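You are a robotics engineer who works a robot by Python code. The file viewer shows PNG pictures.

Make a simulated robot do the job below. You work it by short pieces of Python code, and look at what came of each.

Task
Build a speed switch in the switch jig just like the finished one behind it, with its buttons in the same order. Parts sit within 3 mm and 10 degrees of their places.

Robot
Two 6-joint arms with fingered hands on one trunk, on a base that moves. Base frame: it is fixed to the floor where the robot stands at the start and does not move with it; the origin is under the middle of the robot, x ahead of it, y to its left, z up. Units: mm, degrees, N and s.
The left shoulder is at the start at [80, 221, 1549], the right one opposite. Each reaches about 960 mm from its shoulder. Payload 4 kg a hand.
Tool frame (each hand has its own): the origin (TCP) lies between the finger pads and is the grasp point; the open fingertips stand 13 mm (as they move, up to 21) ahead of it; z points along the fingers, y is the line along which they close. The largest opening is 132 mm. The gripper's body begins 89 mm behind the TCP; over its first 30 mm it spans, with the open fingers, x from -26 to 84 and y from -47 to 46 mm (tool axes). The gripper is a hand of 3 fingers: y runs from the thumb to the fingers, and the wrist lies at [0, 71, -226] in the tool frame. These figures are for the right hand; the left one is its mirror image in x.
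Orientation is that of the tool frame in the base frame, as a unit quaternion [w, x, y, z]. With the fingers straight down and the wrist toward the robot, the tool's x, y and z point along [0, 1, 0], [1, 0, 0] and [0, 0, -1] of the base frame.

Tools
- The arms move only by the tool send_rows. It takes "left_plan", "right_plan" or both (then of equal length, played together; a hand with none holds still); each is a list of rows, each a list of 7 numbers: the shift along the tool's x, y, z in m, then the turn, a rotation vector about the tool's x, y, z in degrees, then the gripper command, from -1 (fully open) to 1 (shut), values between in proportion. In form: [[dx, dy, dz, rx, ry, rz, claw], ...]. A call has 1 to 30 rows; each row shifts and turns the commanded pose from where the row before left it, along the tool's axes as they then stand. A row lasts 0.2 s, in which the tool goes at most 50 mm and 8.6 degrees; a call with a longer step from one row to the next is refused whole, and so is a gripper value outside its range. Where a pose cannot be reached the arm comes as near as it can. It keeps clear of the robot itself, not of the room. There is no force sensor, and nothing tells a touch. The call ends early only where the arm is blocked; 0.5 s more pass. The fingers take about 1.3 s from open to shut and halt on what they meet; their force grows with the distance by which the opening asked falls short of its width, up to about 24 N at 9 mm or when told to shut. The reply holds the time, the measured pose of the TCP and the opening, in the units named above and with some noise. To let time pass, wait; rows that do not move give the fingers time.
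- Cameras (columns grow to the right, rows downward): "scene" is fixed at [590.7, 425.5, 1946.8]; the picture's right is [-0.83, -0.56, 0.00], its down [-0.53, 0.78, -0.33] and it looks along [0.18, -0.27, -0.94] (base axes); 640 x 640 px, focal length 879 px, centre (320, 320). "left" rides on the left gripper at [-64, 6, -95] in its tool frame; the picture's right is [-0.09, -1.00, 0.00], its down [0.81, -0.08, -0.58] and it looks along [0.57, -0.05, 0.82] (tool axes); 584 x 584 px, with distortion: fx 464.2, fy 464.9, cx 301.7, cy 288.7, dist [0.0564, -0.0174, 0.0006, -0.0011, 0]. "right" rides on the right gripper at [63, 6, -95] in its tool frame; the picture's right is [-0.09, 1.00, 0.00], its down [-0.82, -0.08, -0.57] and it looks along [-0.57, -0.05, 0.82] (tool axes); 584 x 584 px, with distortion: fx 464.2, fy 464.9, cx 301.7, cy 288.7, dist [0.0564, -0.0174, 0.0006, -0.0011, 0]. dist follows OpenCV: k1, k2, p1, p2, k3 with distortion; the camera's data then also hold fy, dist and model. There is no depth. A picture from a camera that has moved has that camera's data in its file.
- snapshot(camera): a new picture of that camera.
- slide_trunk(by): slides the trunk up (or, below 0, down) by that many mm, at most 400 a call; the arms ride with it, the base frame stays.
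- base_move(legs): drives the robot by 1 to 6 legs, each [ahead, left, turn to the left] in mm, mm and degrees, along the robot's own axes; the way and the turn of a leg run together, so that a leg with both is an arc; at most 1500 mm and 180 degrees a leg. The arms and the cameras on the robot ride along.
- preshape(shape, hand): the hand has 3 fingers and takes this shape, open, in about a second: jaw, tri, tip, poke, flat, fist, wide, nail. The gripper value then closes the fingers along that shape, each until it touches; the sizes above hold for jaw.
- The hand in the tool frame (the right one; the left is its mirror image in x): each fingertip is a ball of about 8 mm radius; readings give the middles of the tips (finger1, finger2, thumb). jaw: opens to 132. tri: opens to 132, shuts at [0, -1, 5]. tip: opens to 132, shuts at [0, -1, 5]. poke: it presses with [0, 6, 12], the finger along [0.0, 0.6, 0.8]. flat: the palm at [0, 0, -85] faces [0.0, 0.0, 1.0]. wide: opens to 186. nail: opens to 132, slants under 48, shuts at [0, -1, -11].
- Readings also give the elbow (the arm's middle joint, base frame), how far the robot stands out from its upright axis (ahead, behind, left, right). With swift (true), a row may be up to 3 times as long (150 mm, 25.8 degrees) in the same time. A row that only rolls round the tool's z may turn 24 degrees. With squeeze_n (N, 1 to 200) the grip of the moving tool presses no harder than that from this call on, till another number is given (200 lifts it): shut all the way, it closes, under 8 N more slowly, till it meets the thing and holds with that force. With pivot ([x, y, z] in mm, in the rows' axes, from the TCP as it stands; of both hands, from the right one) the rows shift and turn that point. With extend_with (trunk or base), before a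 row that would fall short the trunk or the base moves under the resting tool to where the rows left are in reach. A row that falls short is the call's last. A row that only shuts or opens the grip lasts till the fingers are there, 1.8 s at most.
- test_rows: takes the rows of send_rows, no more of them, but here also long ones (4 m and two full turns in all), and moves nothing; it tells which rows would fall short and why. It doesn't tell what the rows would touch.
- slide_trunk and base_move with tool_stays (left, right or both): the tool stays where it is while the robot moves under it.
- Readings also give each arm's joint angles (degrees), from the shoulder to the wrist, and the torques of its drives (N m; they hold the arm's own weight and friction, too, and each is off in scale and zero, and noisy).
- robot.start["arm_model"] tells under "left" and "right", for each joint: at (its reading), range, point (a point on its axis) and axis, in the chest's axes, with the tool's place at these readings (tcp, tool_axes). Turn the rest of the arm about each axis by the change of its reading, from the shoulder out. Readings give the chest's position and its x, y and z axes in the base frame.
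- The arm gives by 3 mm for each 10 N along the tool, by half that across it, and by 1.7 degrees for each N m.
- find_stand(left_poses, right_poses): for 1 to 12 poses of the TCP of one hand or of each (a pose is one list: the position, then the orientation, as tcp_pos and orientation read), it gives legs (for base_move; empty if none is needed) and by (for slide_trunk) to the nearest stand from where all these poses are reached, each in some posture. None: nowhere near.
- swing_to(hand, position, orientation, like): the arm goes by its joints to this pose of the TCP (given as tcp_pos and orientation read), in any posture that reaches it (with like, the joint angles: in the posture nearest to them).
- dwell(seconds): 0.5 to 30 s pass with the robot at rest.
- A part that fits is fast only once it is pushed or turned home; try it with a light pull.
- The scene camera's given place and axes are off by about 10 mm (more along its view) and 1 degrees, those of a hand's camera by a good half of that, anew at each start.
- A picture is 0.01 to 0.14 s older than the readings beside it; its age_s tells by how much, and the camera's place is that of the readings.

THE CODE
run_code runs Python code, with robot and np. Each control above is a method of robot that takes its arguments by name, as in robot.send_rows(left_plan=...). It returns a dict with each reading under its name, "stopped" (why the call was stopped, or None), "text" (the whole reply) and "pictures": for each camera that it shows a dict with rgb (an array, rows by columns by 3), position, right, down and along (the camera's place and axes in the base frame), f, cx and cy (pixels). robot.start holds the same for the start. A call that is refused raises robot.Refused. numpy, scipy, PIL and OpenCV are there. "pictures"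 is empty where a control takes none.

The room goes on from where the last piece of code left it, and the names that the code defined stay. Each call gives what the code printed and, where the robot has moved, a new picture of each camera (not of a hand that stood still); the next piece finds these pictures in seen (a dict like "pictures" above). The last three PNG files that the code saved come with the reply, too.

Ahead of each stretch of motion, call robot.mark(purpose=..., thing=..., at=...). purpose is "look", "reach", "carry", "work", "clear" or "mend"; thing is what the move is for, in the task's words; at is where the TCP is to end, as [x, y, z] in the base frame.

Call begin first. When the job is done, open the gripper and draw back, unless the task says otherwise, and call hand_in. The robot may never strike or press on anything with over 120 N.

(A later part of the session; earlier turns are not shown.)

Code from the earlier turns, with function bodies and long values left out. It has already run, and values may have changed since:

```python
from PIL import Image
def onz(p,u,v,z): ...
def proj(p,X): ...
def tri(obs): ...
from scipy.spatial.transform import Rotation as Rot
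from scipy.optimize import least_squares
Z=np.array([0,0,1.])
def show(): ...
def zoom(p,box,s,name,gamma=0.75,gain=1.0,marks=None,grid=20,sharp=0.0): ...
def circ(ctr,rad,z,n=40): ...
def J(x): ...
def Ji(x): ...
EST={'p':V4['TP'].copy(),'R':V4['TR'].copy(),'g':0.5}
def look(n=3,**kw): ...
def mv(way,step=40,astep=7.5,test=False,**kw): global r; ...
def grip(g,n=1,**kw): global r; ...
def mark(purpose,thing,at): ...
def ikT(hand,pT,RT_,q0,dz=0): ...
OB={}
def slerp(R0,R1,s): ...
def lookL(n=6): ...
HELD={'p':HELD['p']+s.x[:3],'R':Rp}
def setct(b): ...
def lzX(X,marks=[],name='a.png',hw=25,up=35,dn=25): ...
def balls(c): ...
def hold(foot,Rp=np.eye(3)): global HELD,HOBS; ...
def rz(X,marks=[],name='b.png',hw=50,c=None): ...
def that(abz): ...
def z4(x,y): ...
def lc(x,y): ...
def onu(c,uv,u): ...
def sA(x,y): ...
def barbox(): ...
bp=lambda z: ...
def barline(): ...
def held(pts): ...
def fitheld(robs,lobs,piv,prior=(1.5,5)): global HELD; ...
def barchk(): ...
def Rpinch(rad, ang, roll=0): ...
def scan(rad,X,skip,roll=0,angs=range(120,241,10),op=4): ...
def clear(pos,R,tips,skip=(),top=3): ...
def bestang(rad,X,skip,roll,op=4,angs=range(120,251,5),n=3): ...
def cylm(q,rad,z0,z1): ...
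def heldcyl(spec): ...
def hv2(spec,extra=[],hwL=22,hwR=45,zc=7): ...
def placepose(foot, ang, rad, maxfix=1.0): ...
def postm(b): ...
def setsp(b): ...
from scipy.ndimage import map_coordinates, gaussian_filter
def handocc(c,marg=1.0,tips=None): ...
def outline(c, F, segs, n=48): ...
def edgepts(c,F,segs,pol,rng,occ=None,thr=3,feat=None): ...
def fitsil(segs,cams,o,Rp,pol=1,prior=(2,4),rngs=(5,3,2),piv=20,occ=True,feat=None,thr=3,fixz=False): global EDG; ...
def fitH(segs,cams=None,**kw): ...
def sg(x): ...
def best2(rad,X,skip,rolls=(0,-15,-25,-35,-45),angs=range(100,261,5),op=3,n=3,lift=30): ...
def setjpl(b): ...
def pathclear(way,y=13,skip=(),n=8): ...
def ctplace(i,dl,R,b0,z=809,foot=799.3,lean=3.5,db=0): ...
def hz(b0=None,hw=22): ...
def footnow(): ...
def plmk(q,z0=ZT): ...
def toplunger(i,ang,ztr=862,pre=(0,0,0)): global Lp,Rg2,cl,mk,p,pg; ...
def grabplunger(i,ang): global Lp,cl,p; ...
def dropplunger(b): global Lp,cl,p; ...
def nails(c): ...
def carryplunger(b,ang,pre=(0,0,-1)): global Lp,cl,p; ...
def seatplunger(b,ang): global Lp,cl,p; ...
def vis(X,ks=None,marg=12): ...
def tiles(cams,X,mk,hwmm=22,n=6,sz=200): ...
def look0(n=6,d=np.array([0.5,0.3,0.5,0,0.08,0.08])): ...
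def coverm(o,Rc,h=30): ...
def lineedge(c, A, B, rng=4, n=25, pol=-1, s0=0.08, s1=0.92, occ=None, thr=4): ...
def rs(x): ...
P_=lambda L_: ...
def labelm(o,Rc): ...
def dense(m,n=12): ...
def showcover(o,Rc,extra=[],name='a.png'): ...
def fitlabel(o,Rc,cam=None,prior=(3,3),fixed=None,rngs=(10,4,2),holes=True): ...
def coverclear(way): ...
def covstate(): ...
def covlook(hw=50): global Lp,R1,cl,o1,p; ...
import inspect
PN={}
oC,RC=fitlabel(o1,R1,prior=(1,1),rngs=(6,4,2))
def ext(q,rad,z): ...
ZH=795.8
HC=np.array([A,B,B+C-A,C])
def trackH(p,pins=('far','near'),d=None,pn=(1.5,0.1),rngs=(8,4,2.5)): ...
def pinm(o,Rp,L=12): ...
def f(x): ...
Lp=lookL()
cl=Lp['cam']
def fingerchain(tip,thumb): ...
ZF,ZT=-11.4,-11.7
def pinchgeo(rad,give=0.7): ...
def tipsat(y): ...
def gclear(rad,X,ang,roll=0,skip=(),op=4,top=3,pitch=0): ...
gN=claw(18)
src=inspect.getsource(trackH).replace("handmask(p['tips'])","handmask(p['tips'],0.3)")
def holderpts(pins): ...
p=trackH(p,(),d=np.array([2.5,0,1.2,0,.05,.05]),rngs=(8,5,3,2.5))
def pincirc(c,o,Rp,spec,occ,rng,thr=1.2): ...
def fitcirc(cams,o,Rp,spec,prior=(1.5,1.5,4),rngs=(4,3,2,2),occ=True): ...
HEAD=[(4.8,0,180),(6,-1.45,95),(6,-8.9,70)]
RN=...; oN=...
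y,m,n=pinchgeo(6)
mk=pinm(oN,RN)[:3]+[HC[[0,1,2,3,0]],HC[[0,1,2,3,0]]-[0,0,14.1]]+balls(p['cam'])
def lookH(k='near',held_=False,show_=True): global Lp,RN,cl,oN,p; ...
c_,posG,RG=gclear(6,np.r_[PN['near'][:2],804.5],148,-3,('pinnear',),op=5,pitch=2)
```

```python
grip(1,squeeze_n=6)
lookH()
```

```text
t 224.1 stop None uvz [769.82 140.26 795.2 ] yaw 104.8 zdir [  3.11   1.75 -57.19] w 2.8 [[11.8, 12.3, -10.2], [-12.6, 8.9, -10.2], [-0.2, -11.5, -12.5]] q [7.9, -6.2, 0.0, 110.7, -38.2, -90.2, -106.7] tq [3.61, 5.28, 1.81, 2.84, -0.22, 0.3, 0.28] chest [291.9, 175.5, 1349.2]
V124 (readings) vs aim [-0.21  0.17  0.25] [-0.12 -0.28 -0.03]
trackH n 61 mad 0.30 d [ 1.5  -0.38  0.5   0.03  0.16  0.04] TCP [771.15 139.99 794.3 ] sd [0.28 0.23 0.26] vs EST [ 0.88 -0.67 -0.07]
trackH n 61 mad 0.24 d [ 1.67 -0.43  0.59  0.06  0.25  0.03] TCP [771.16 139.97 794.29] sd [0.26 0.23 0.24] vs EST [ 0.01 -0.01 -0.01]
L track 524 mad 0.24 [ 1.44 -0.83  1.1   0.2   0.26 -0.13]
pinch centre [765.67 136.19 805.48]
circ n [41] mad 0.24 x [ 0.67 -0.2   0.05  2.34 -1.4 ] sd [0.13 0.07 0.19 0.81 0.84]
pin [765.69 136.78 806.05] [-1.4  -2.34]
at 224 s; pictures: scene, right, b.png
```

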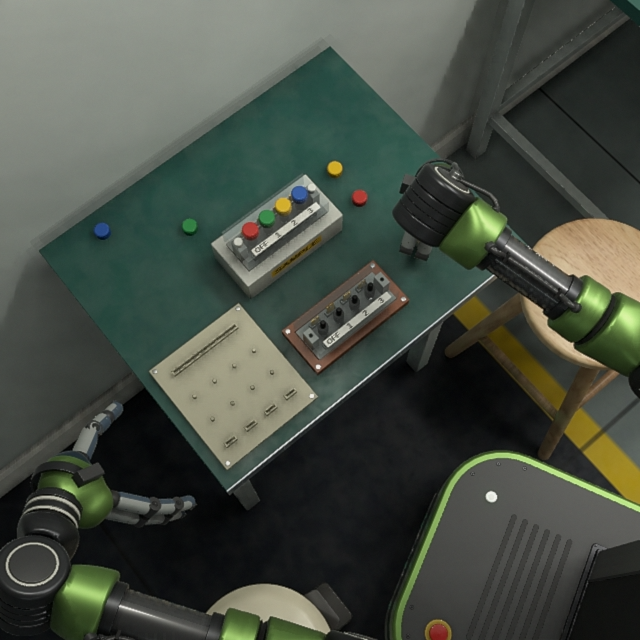

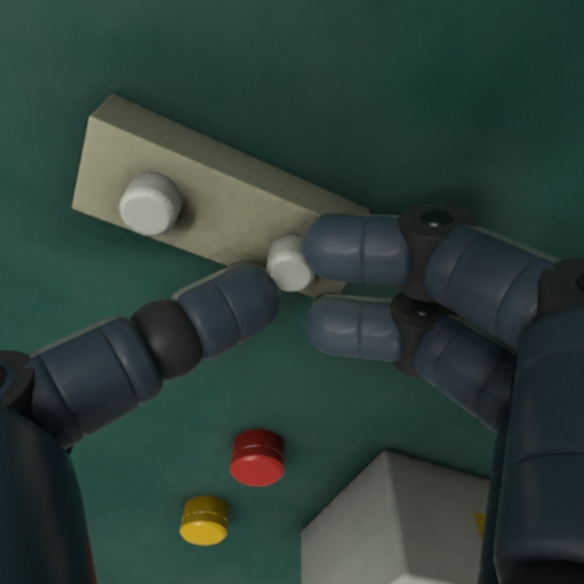

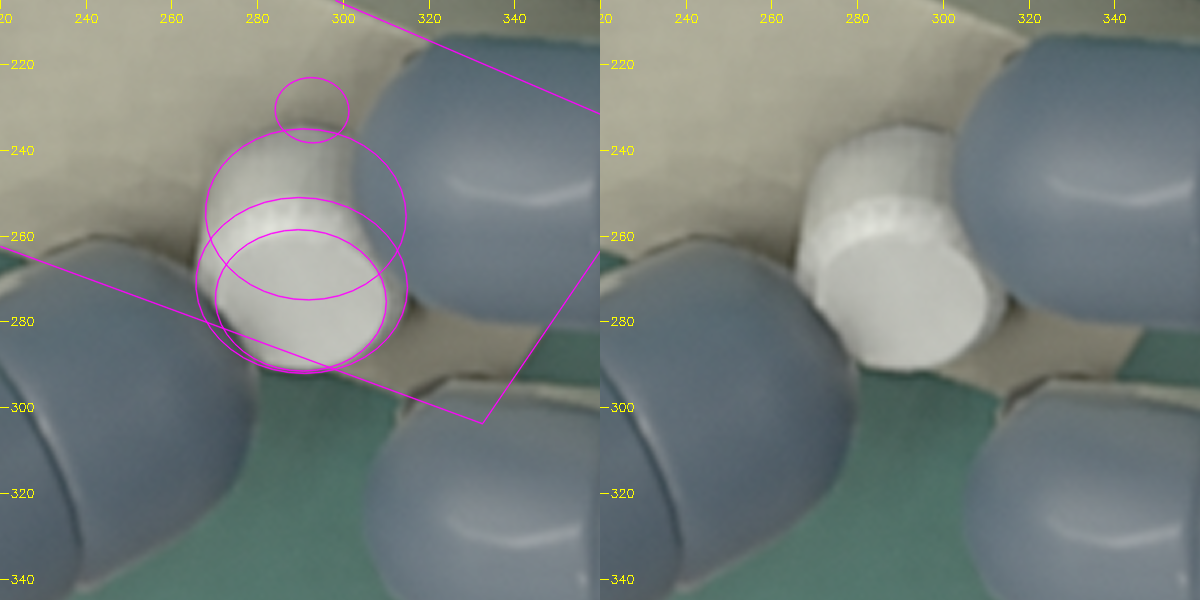

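```python
hold(oN,RN); print(HELD['p'])
mark('carry','pin',J((0,63,836)))
mv([(EST['p']+[0,0,4],EST['R'],1,2),(EST['p']+[0,0,22],EST['R'],1,6)],squeeze_n=6)
lookH(held_=True); hold(oN,RN); print(HELD['p'])
```

```text
[  5.65   0.1  -12.1 ]
t 225.7 stop None uvz [769.62 140.93 815.  ] yaw 104.8 zdir [  3.06   1.85 -57.19] w 2.9 [[11.8, 12.3, -10.2], [-11.9, 5.5, -11.6], [0.0, -10.3, -13.5]] q [7.8, -5.7, 0.0, 113.7, -38.2, -93.1, -108.8] tq [3.02, 6.2, 2.03, 5.88, -0.92, 0.44, 0.27] chest [292.6, 175.2, 1349.1]
V125 (readings) vs aim [-2.24  1.11 -1.44] [ 0.01 -0.12  0.18]
trackH n 64 mad 0.12 d [ 2.77  0.2  -0.5   0.04  0.1  -0.06] TCP [771.23 140.9  813.86] sd [0.25 0.29 0.33] vs EST [ 2.31 -0.18 -0.99]
trackH n 64 mad 0.04 d [ 2.82  0.21 -0.38  0.07  0.14 -0.11] TCP [771.24 140.91 813.94] sd [0.25 0.26 0.33] vs EST [0.   0.01 0.08]
L track 524 mad 0.25 [ 1.31 -0.75  1.12  0.22  0.25 -0.13]
pinch centre [765.73 137.11 825.12]
circ n [36] mad 0.38 x [-0.91  0.94  0.8  -5.48 -4.45] sd [0.31 0.15 0.47 0.79 0.96]
pin [764.84 138.64 826.49] [-5.9   3.04]
[  5.89   1.38 -12.91]
at 226 s; pictures: scene, right, b.png, a.png
```

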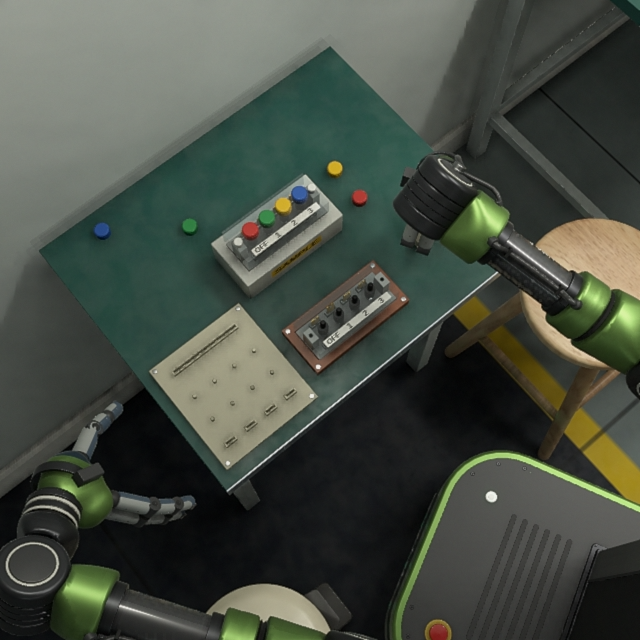

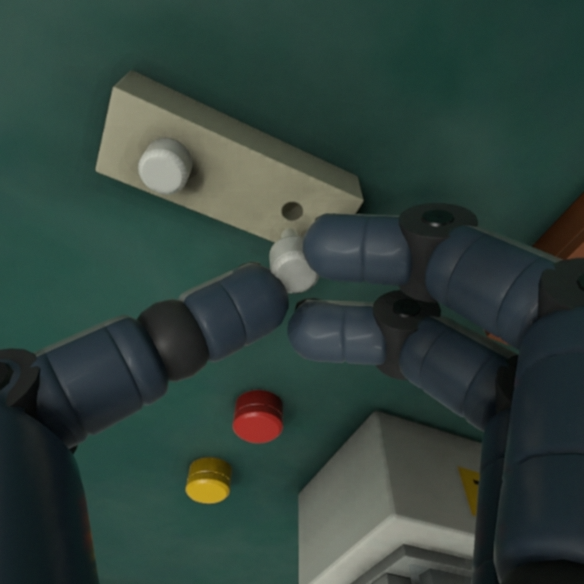

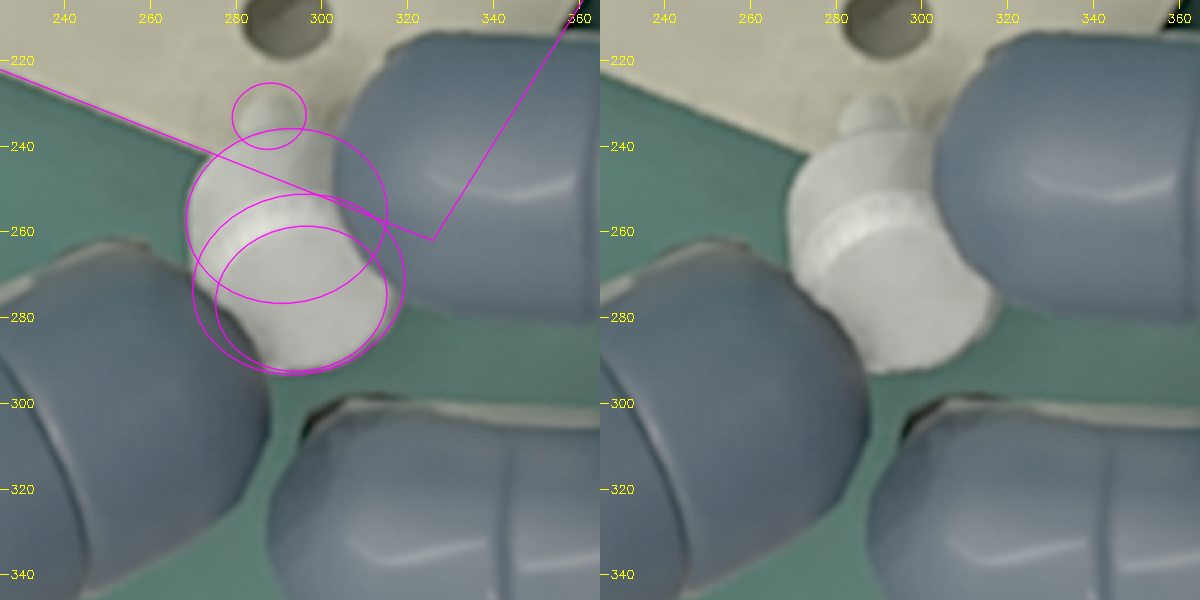

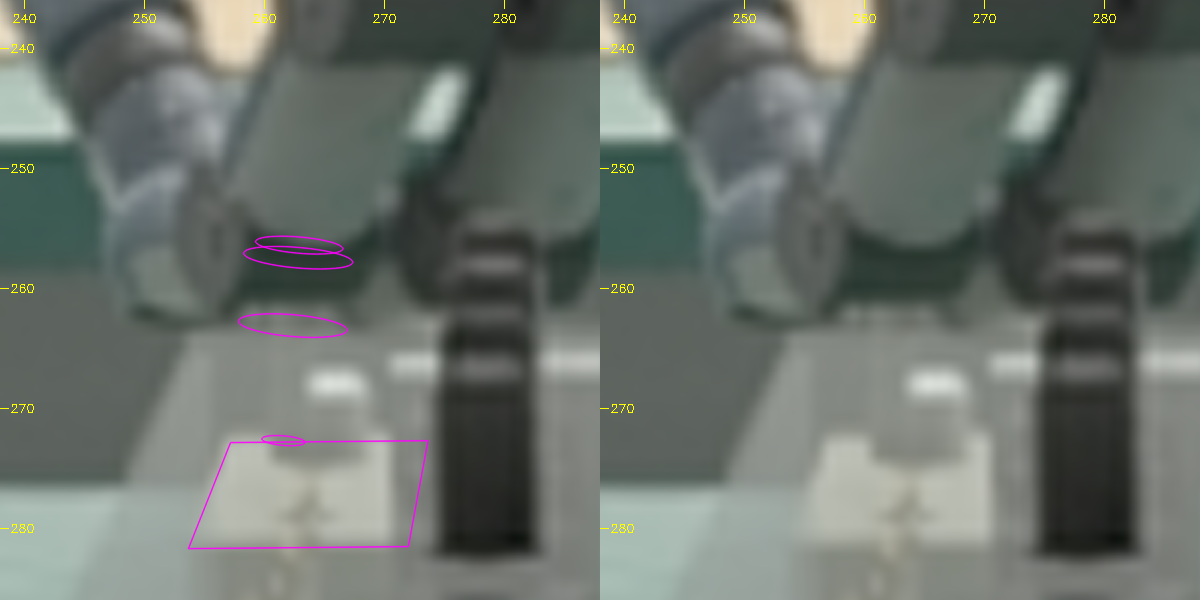

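```python
pA=p
r=robot.dwell(seconds=1.5); show()
p=look0(); 
a=zoom(pA,(250,210,330,310),7,None,gamma=0.8,sharp=1,grid=10); b=zoom(p,(250,210,330,310),7,None,gamma=0.8,sharp=1,grid=10)
Image.fromarray(np.hstack([a,b])).save('a.png')
p=trackH(p,(),d=pA['d'].copy(),rngs=(8,4,2.5))
```

```text
t 227.2 stop None uvz [769.06 141.08 815.1 ] yaw 104.8 zdir [  3.06   1.85 -57.19] w 2.1 [[11.8, 12.3, -10.2], [-11.9, 5.5, -11.6], [0.4, -10.4, -11.8]] q [7.7, -5.8, 0.0, 113.7, -38.2, -93.1, -108.8] tq [2.59, 7.17, 1.41, 6.38, -0.78, 0.46, 0.21] chest [292.6, 175.2, 1349.1]
V126 (readings) vs aim [-2.8   0.34  0.89] [-0.08 -0.05  0.18]
trackH n 64 mad 0.04 d [ 2.88  0.24 -0.17  0.1   0.18 -0.14] TCP [770.75 141.1  814.1 ] sd [0.25 0.26 0.33] vs EST [ 2.32 -0.14 -0.74]
at 227 s; pictures: scene, a.png
```

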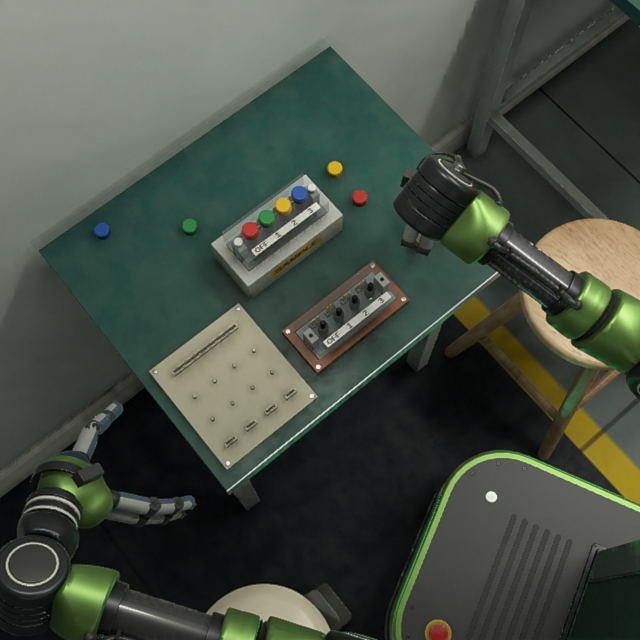

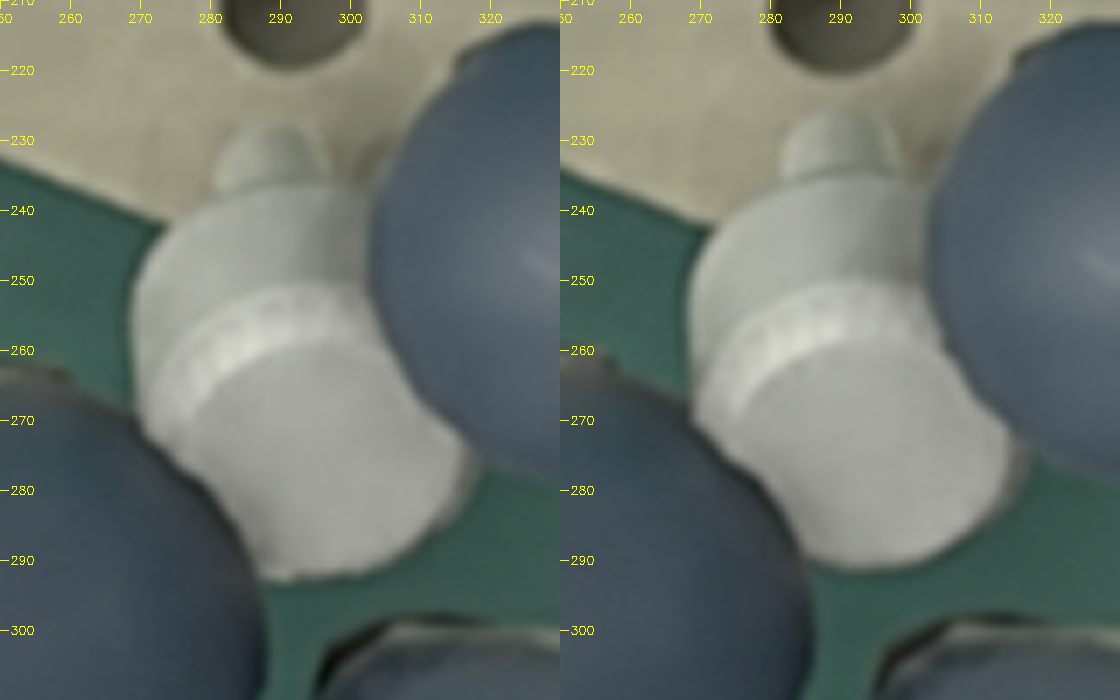

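```python
pB=p
r=robot.dwell(seconds=1.5); show()
p=look0(); 
a=zoom(pB,(250,210,330,310),7,None,gamma=0.8,sharp=1,grid=10); b=zoom(p,(250,210,330,310),7,None,gamma=0.8,sharp=1,grid=10)
Image.fromarray(np.hstack([a,b])).save('a.png')
p=trackH(p,(),d=pB['d'].copy(),rngs=(8,4,2.5))
```

```text
t 228.7 stop None uvz [769.15 141.11 815.1 ] yaw 104.8 zdir [  3.06   1.85 -57.19] w 2.1 [[11.8, 12.3, -10.2], [-11.9, 5.5, -11.6], [0.4, -10.4, -11.8]] q [7.7, -5.8, 0.0, 113.7, -38.2, -93.1, -108.8] tq [3.22, 6.9, 0.82, 5.74, -0.88, 0.48, 0.19] chest [292.6, 175.2, 1349.1]
V127 (readings) vs aim [-2.32  0.14  0.74] [-0.09 -0.1   0.22]
trackH n 64 mad 0.02 d [ 2.96  0.23 -0.12  0.11  0.23 -0.15] TCP [770.76 141.1  814.11] sd [0.25 0.25 0.32] vs EST [ 2.32 -0.15 -0.73]
at 229 s; pictures: scene, a.png
```

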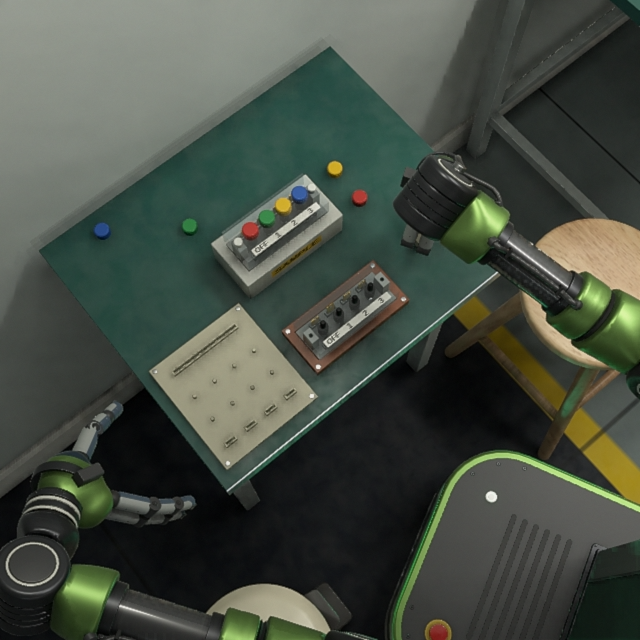

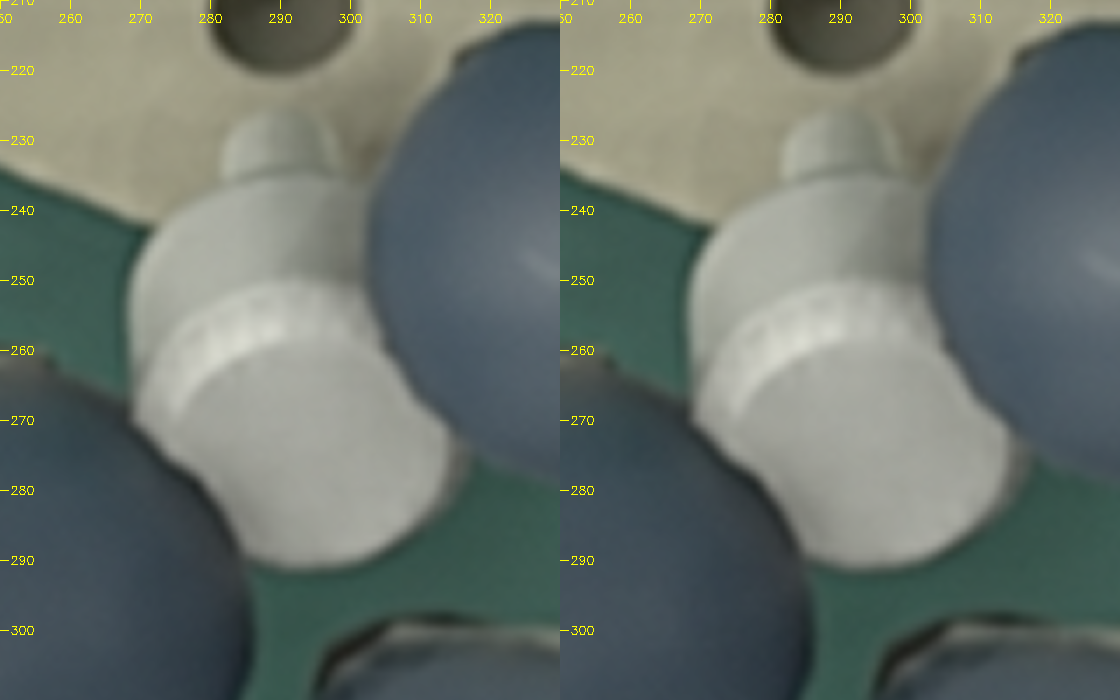

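```python
oN,RN=fitcirc([p['cam']],held([0,0,0]),EST['R']@HELD['R'],HEAD,prior=(0.7,0.4,4),rngs=(4,3,2,2)); hold(oN,RN); print(oN,np.degrees(RN[:2,2]),HELD['p'])
Ph,Rh=placepose(J((0,63,859)),180,6)
tpn=np.array([[12,11.5,ZF],[-12,5,ZF],[0,-11,ZT]])
for dz in (0,-12,-16): print(dz,clear(Ph+[0,0,dz],Rh,tpn,top=3))
print(ikT('right',Ph,Rh,r['right_joint angles']))
P0,R0=EST['p'].copy(),EST['R'].copy()
way=[(P0+[-3,15,35],slerp(R0,Rh,0.1),1,30),(np.array([755,215,868.]),slerp(R0,Rh,0.4),1,38),(Ph+[0,-14,20],Rh,1,38),(Ph+[0,0,10],Rh,1,20),(Ph,Rh,1,10)]
print(pathclear(way,y=11.5))
p0_,R0_=P0,R0
for w in way:
    tips_=[p0_+(w[0]-p0_)*s+slerp(R0_,w[1],s)@(HELD['p']+HELD['R']@[0,0,-22]) for s in np.linspace(0,1,10)]
    print(min((round(float(f(np.array(tips_)).min()),1),n) for n,f in OB.items() if n!='pinnear')); p0_,R0_=w[0],w[1]
mv(way,test=True)
```

```text
circ n [35] mad 0.23 x [ 0.02 -0.21 -0.38 -0.1   0.64] sd [0.24 0.12 0.36 0.77 1.01]
[764.4  138.62 826.28] [-5.17  3.12] [  6.01   1.19 -12.54]
0 [(14.8, 'jpls42'), (16.9, 'cover'), (19.3, 'pillarL')]
-12 [(4.9, 'cover'), (7.3, 'pillarL'), (12.2, 'jpls42')]
-16 [(0.9, 'cover'), (3.3, 'pillarL'), (11.9, 'jpls42')]
(array([ -19.51,    9.5 ,    0.  ,  102.28,  -33.07,  -98.22, -116.05]), np.float64(4.1334260398894923e-13))
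[(10.5, 'pinnear'), (35.3, 'jpls-42'), (24.2, 'jpls42'), (21.0, 'jpls42'), (14.8, 'jpls42')]
(8.6, 'holder')
(36.3, 'cover')
(12.7, 'jpls14')
(12.5, 'jpls42')
(6.0, 'cover')
10 every row is in reach
right fingertips at the last pose, as now bent (base frame): [[800.0, 148.0, 858.0], [821.0, 161.0, 859.0], [824.0, 141.0, 858.0]]
at 229 s; pictures: scene
```

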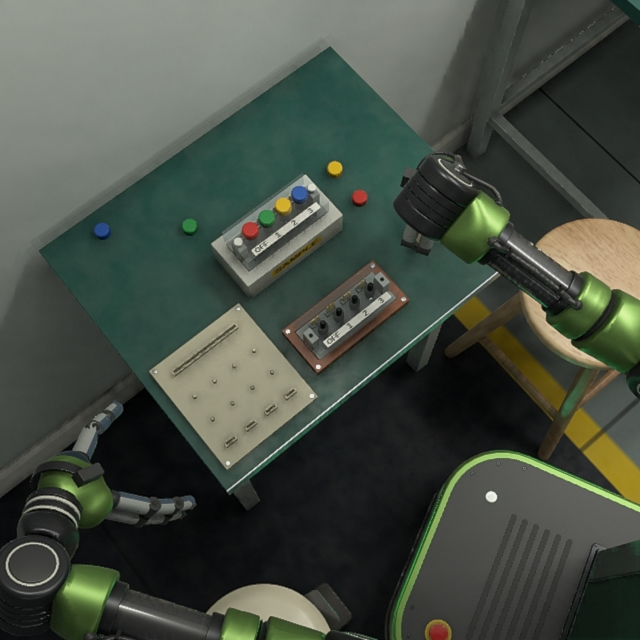

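```python
del OB['pinnear']
mv(way,squeeze_n=6)
def pinlook(b,fit=True,L=12):
    global p,Lp,cl,oN,RN
    p=look(); Lp=lookL(); cl=Lp['cam']
    oN,RN=held([0,0,0]),EST['R']@HELD['R']
    if fit: oN,RN=fitcirc([p['cam']],oN,RN,HEAD,prior=(0.5,0.3,3),rngs=(4,3,2,2))
    print('pin top',Ji(oN),'tilt',np.degrees(RN[:2,2]),'tip',Ji(oN-RN[:,2]*(10+L)))
    mk=pinm(oN,RN,L)+[J(circ((0,b),2.6,828.6))]+coverm(oC,RC)[(-1 if b>0 else 3):][:1]
    rz(oN-RN[:,2]*18,mk,hw=50); lzX(oN-RN[:,2]*18,mk,name='a.png',hw=25,up=25,dn=25)
pinlook(63)
```

```text
t 231.2 stop None uvz [738.69 373.88 844.9 ] yaw 136.6 zdir [ -4.61   2.87 -57.04] w 2.0 [[11.8, 12.3, -10.2], [-11.9, 5.5, -11.6], [0.4, -10.4, -11.8]] q [-20.1, 8.4, 0.0, 103.6, -33.3, -98.6, -115.5] tq [3.8, 11.84, 2.26, 5.22, -0.69, 0.56, 0.28] chest [293.9, 176.1, 1349.4]
track n 330 mad 0.28 d [ 0.68  1.09  1.98 -0.2   0.19  0.26] TCP [738.71 373.99 845.06] sd [0.18 0.12 0.14]
V128 vs aim [-3.69  1.33 -1.39] [-0.24  0.15  0.07]
L track 527 mad 0.23 [ 1.44 -0.62  1.05  0.21  0.26 -0.13]
circ n [35] mad 0.36 x [ 0.22 -0.16  0.11 -0.66  1.82] sd [0.1  0.16 0.28 0.66 1.11]
pin top [ -3.42  64.24 857.75] tilt [1.95 0.9 ] tip [ -4.17  63.9  835.76]
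at 231 s; pictures: scene, right, b.png, a.png
```

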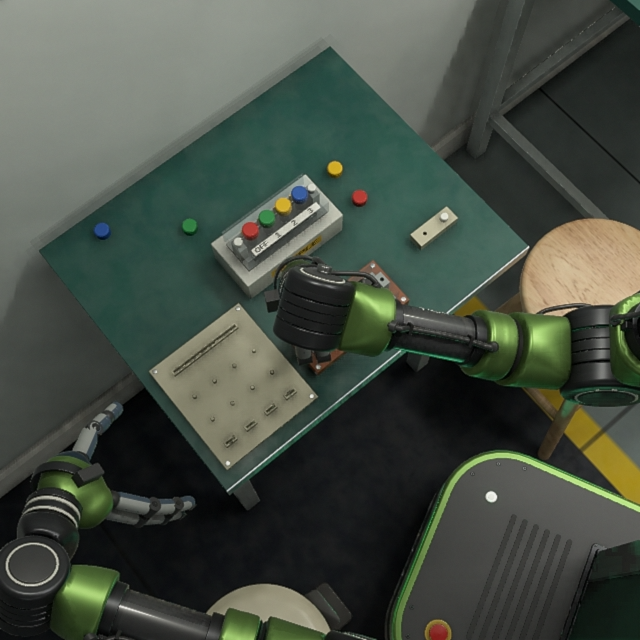

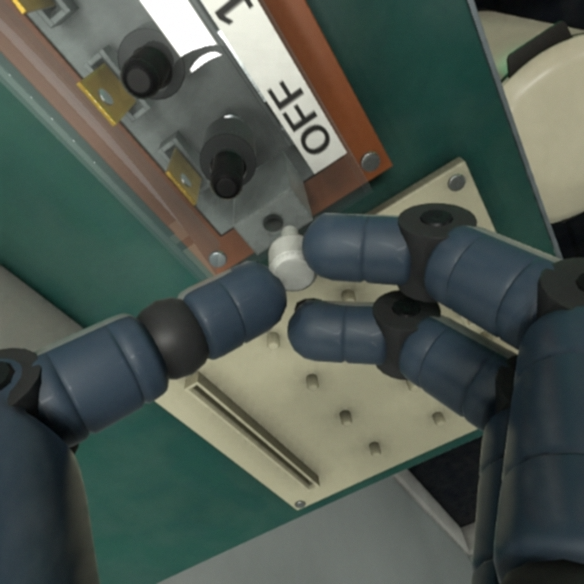

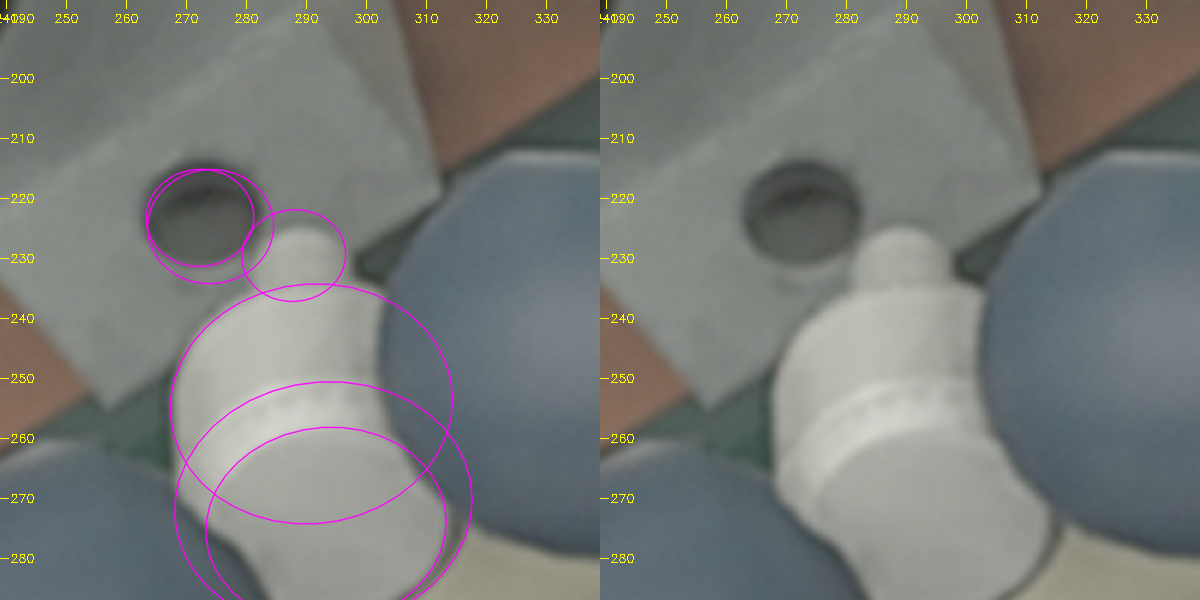

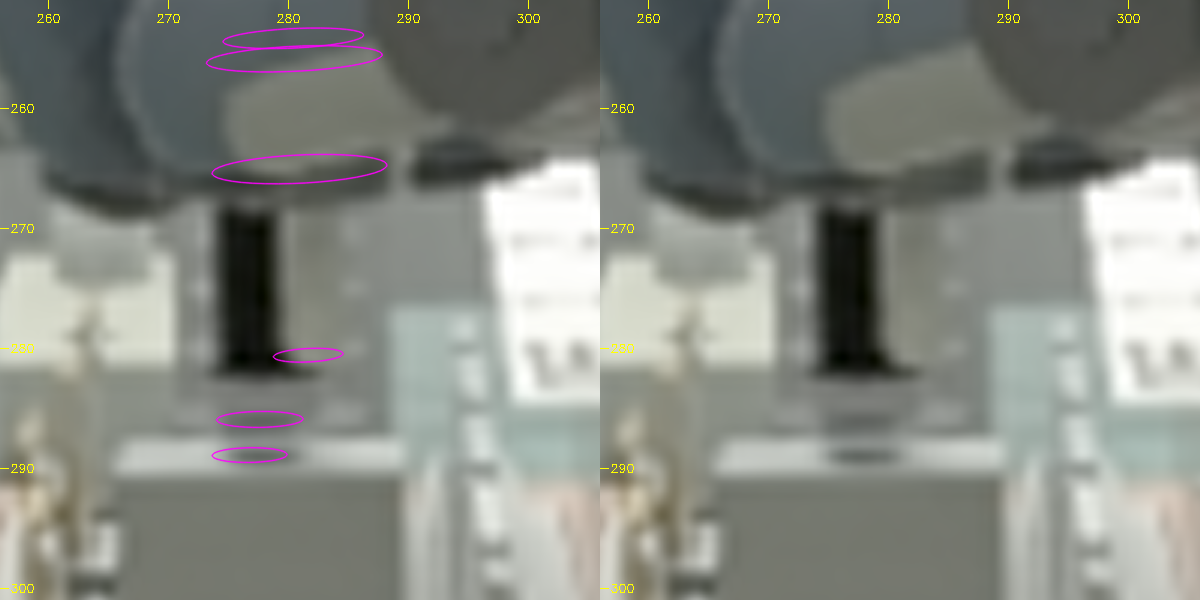

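```python
pil=J(np.array([[-10,57,828.6],[10,57,828.6],[10,69,828.6],[-10,69,828.6],[-10,57,828.6]]))
a=zoom(p,(225,180,325,270),6,None,gamma=0.8,gain=1.3,sharp=1.5,grid=10,marks=[proj(p['cam'],dense(pil))]); b=zoom(p,(225,180,325,270),6,None,gamma=0.8,gain=1.3,sharp=1.5,grid=10)
Image.fromarray(np.hstack([a,b])).save('b.png')
lzX(J((0,63,832)),[pil],name='a.png',hw=18,up=20,dn=12)
g=Lp['rgb'].mean(2)[::-1,::-1]
np.set_printoptions(linewidth=200)
print(np.arange(270,288)); print(g[268:292,270:288].round().astype(int))
print('L px/mm',np.linalg.norm(proj(cl,J((1,63,830)))-proj(cl,J((0,63,830)))), 583-proj(cl,J((0,63,828.6))),583-proj(cl,J((0,63,835))))
```

```text
[270 271 272 273 274 275 276 277 278 279 280 281 282 283 284 285 286 287]
[[ 37  56  77  76  49  26  36  48  41  41  48  43  45  47  53  63  68  75]
 [ 68  86  94  94  40   8  10  15  13  33  75  70  66  67  73  86  88  89]
 [ 86  91  95 103  41   6   4   2   2  31  80  73  69  70  78  97  95  89]
 [ 85  89  96 104  41   7   5   3   3  31  78  70  66  69  77  93  94  89]
 [115  88  89  88  37   7   4   3   3  29  75  72  70  73  77  82  87  88]
 [157  93  86  85  37   7   3   3   3  28  73  75  73  76  79  82  87  89]
 [163  93  89  95  40   6   3   3   2  28  75  78  76  77  81  89  90  88]
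 [166  95 102 114  48   7   3   3   2  27  73  78  78  77  82  98  99  89]
 [174  93  85  96  43   8   3   3   1  23  68  81  81  80  82  86  85  86]
 [182  95  79  80  41   8   4   4   3  22  65  84  87  84  83  83  81  85]
 [182  96  80  82  47  11   4   4   3  24  69  85  88  86  82  82  83  85]
 [182  97  88  95  50  10   3   4   4  24  70  87  88  85  85  88  89  83]
 [184 105 105 110  60  14   2   4   4  15  54  87  91  86  88 100 100  84]
 [150  90  88  93  51   9   0   2   2   2  28  72  88  86  87  87  85  81]
 [102  80  76  67  36  19  16  14  12  15  17  31  44  68  77  77  80  81]
 [ 94  81  77  81  71  67  60  54  53  60  61  65  72  83  79  76  80  81]
 [ 96  83  81  84  79  76  74  75  74  75  74  74  74  84  85  82  81  80]
 [ 95  95  97  98  86  74  74  74  73  74  73  73  76  93 104 101  96  84]
 [ 88  97 101 100  89  67  58  53  52  54  60  74  85  98 103 103  94  79]
 [ 88  83  87  93  93  72  66  66  68  70  77  92  94  92  88  85  86  89]
 [146 144 151 152 138 113  97  92  93  93  97 112 130 142 148 154 162 165]
 [165 165 165 161 143 102  67  56  55  60  70  98 128 146 156 164 170 173]
 [146 144 142 140 135 121 104  94  90  93  96 105 111 115 122 127 132 133]
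 [ 85  84  84  83  83  82  80  80  79  78  78  78  78  77  76  75  76  76]]
L px/mm 1.1992352187253423 [276.76 288.88] [276.65 281.32]
at 231 s; pictures: b.png, a.png
```

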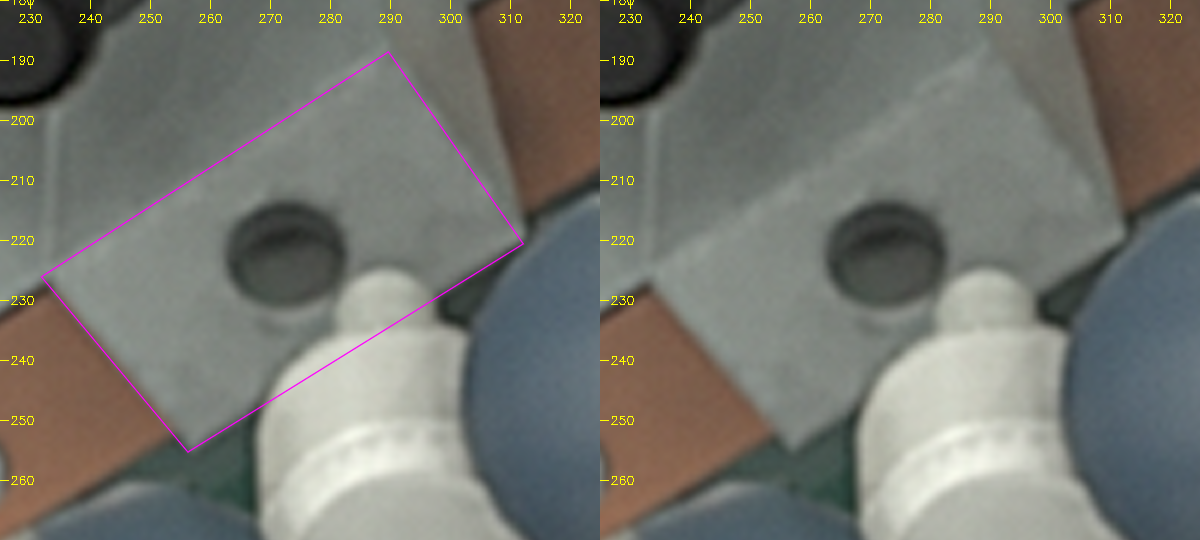

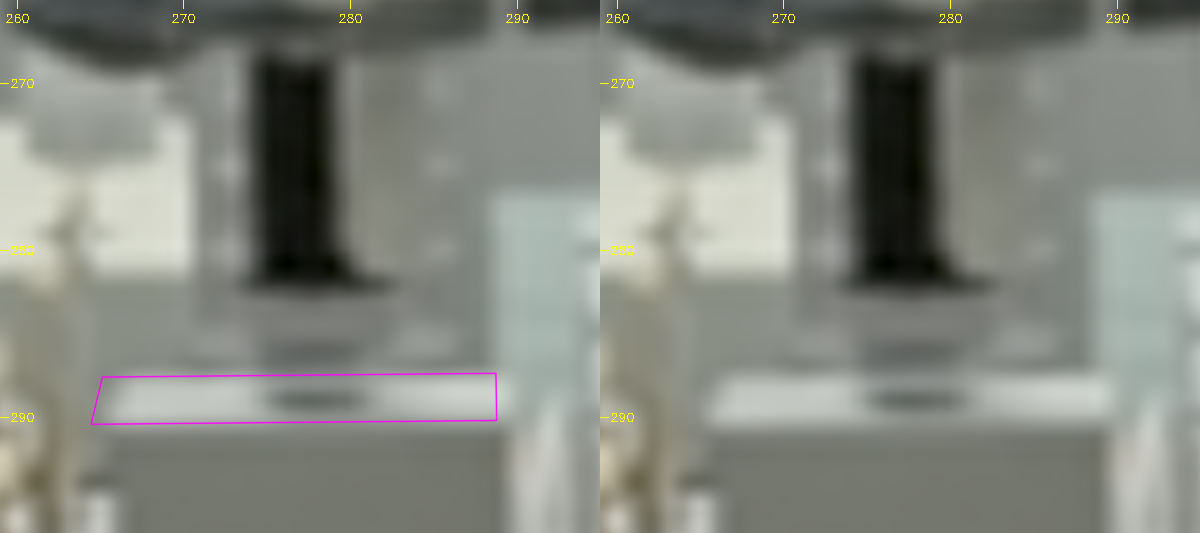

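```python
c=p['cam']
hole=Ji(onz(c,272.7,222.3,828.6)); print('hole',hole)
for z in (834.4,834.9,835.4): print(z,Ji(onz(c,289.4,229,z)),Ji(onz(c,289.4,229,z))-hole)
print('tri hole',Ji(tri([(c,272.7,222.3),(cl,583-277.8,583-289.0)])[0]),'tri tip',Ji(tri([(c,289.4,229),(cl,583-282.0,583-281.5)])[0]),tri([(c,289.4,229),(cl,583-282.0,583-281.5)])[1])
print(Ji(c['position']))
```

```text
hole [ -0.29  62.8  828.6 ]
834.4 [ -4.32  64.64 834.4 ] [-4.03  1.84  5.8 ]
834.9 [ -4.43  64.4  834.9 ] [-4.14  1.6   6.3 ]
835.4 [ -4.54  64.16 835.4 ] [-4.25  1.36  6.8 ]
tri hole [ -0.57  62.82 828.52] tri tip [ -4.46  64.33 835.05] [0.0007676886217495934, 0.0007676886216238617]
[-29.53   8.9  950.48]
at 231 s; pictures: none, as the robot has not moved
```

```python
LP=22.8
def axR(tu,tv): return Rot.from_rotvec(np.radians([-tv,tu,0])).as_matrix()
Rp=axR(1.8,0.2); tipW=J((-4.4,64.3,835.0)); hold(tipW+Rp[:,2]*LP,Rp); print(HELD['p'])
HOLE={63:np.array([-0.55,62.8])}
def pinm(o,Rp,L=None): return [np.array(m)@Rp.T+o for m in [circ((0,0),4.8,0),circ((0,0),6,-1.4),circ((0,0),6,-9),circ((0,0),2.35,-LP+1.3),circ((0,0),1.3,-LP)]]
def pinlook(b):
    global p,Lp,cl,oN,RN
    p=look(); Lp=lookL(); cl=Lp['cam']
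    oN,RN=held([0,0,0]),EST['R']@HELD['R']
    print('pin top',Ji(oN),'tilt',np.degrees(RN[:2,2]),'tip',Ji(oN-RN[:,2]*LP))
    mk=pinm(oN,RN)+[J(circ(HOLE[b],2.85,828.6))]
    rz(oN-RN[:,2]*18,mk,hw=45); lzX(oN-RN[:,2]*18,mk,name='a.png',hw=20,up=20,dn=20)
P1,R1_=placepose(J((*HOLE[63],832.3+LP)),180,6)
mv([(P1,R1_,1,2.5)],squeeze_n=6)
pinlook(63)
```

```text
[  6.05   1.22 -12.69]
t 231.9 stop None uvz [741.94 372.75 844.5 ] yaw 136.6 zdir [ -2.99   2.88 -57.15] w 2.0 [[11.8, 12.3, -10.2], [-11.9, 5.5, -11.6], [0.4, -10.4, -11.8]] q [-20.2, 7.9, 0.0, 104.0, -34.3, -97.3, -115.0] tq [2.46, 11.5, 2.44, 5.62, -0.86, 0.38, 0.18] chest [293.9, 176.2, 1349.4]
track n 326 mad 0.29 d [ 0.42 -0.33 -0.22 -0.13  0.27  0.2 ] TCP [741.55 372.27 843.6 ] sd [0.18 0.12 0.14]
V129 vs aim [-0.71 -0.21  1.12] [-0.08  0.31 -0.03]
L track 527 mad 0.24 [ 1.41 -0.71  1.08  0.22  0.27 -0.13]
pin top [ -1.19  62.62 856.24] tilt [0.31 0.08] tip [ -1.32  62.59 833.44]
at 232 s; pictures: scene, b.png, a.png
```

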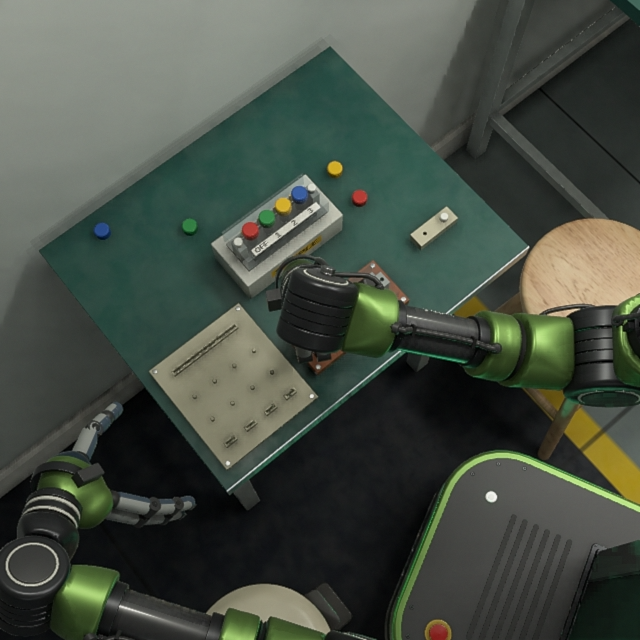

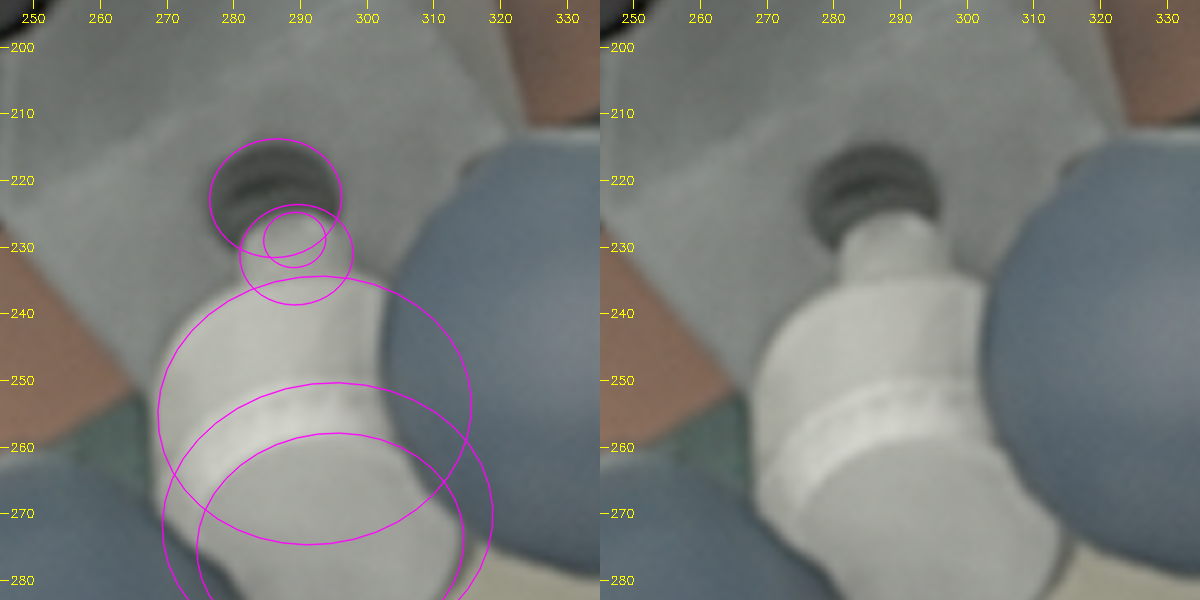

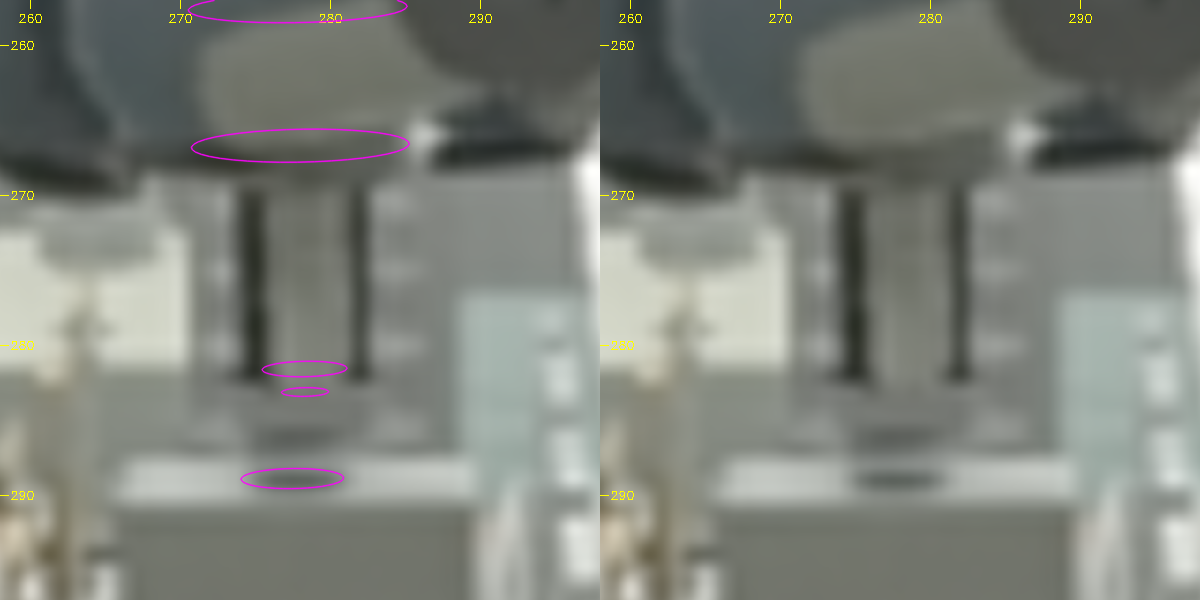

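```python
P1,R1_=placepose(J((*HOLE[63],832.0+LP)),180,6)
mv([(P1,R1_,1,2),(P1-[0,0,4.5],R1_,1,1.5)],squeeze_n=6)
pinlook(63)
```

```text
t 232.8 stop None uvz [745.11 373.68 838.9 ] yaw 136.7 zdir [ -2.24   3.05 -57.17] w 2.1 [[11.8, 12.3, -10.2], [-11.9, 5.5, -11.6], [0.4, -10.4, -11.8]] q [-20.1, 7.7, 0.0, 103.4, -34.6, -96.2, -114.5] tq [3.83, 9.57, 1.53, 4.29, -0.66, 0.59, 0.3] chest [293.5, 176.4, 1349.5]
track n 315 mad 0.27 d [ 1.12 -0.46  1.4  -0.05  0.08  0.24] TCP [744.65 372.42 839.71] sd [0.17 0.11 0.14]
V130 vs aim [ 2.39 -0.06  2.02] [-0.04 -0.54 -0.01]
L track 527 mad 0.24 [ 1.55 -0.7   1.1   0.23  0.27 -0.14]
pin top [  1.72  62.73 852.3 ] tilt [-0.54  0.04] tip [  1.94  62.71 829.5 ]
at 233 s; pictures: scene, right, b.png, a.png
```

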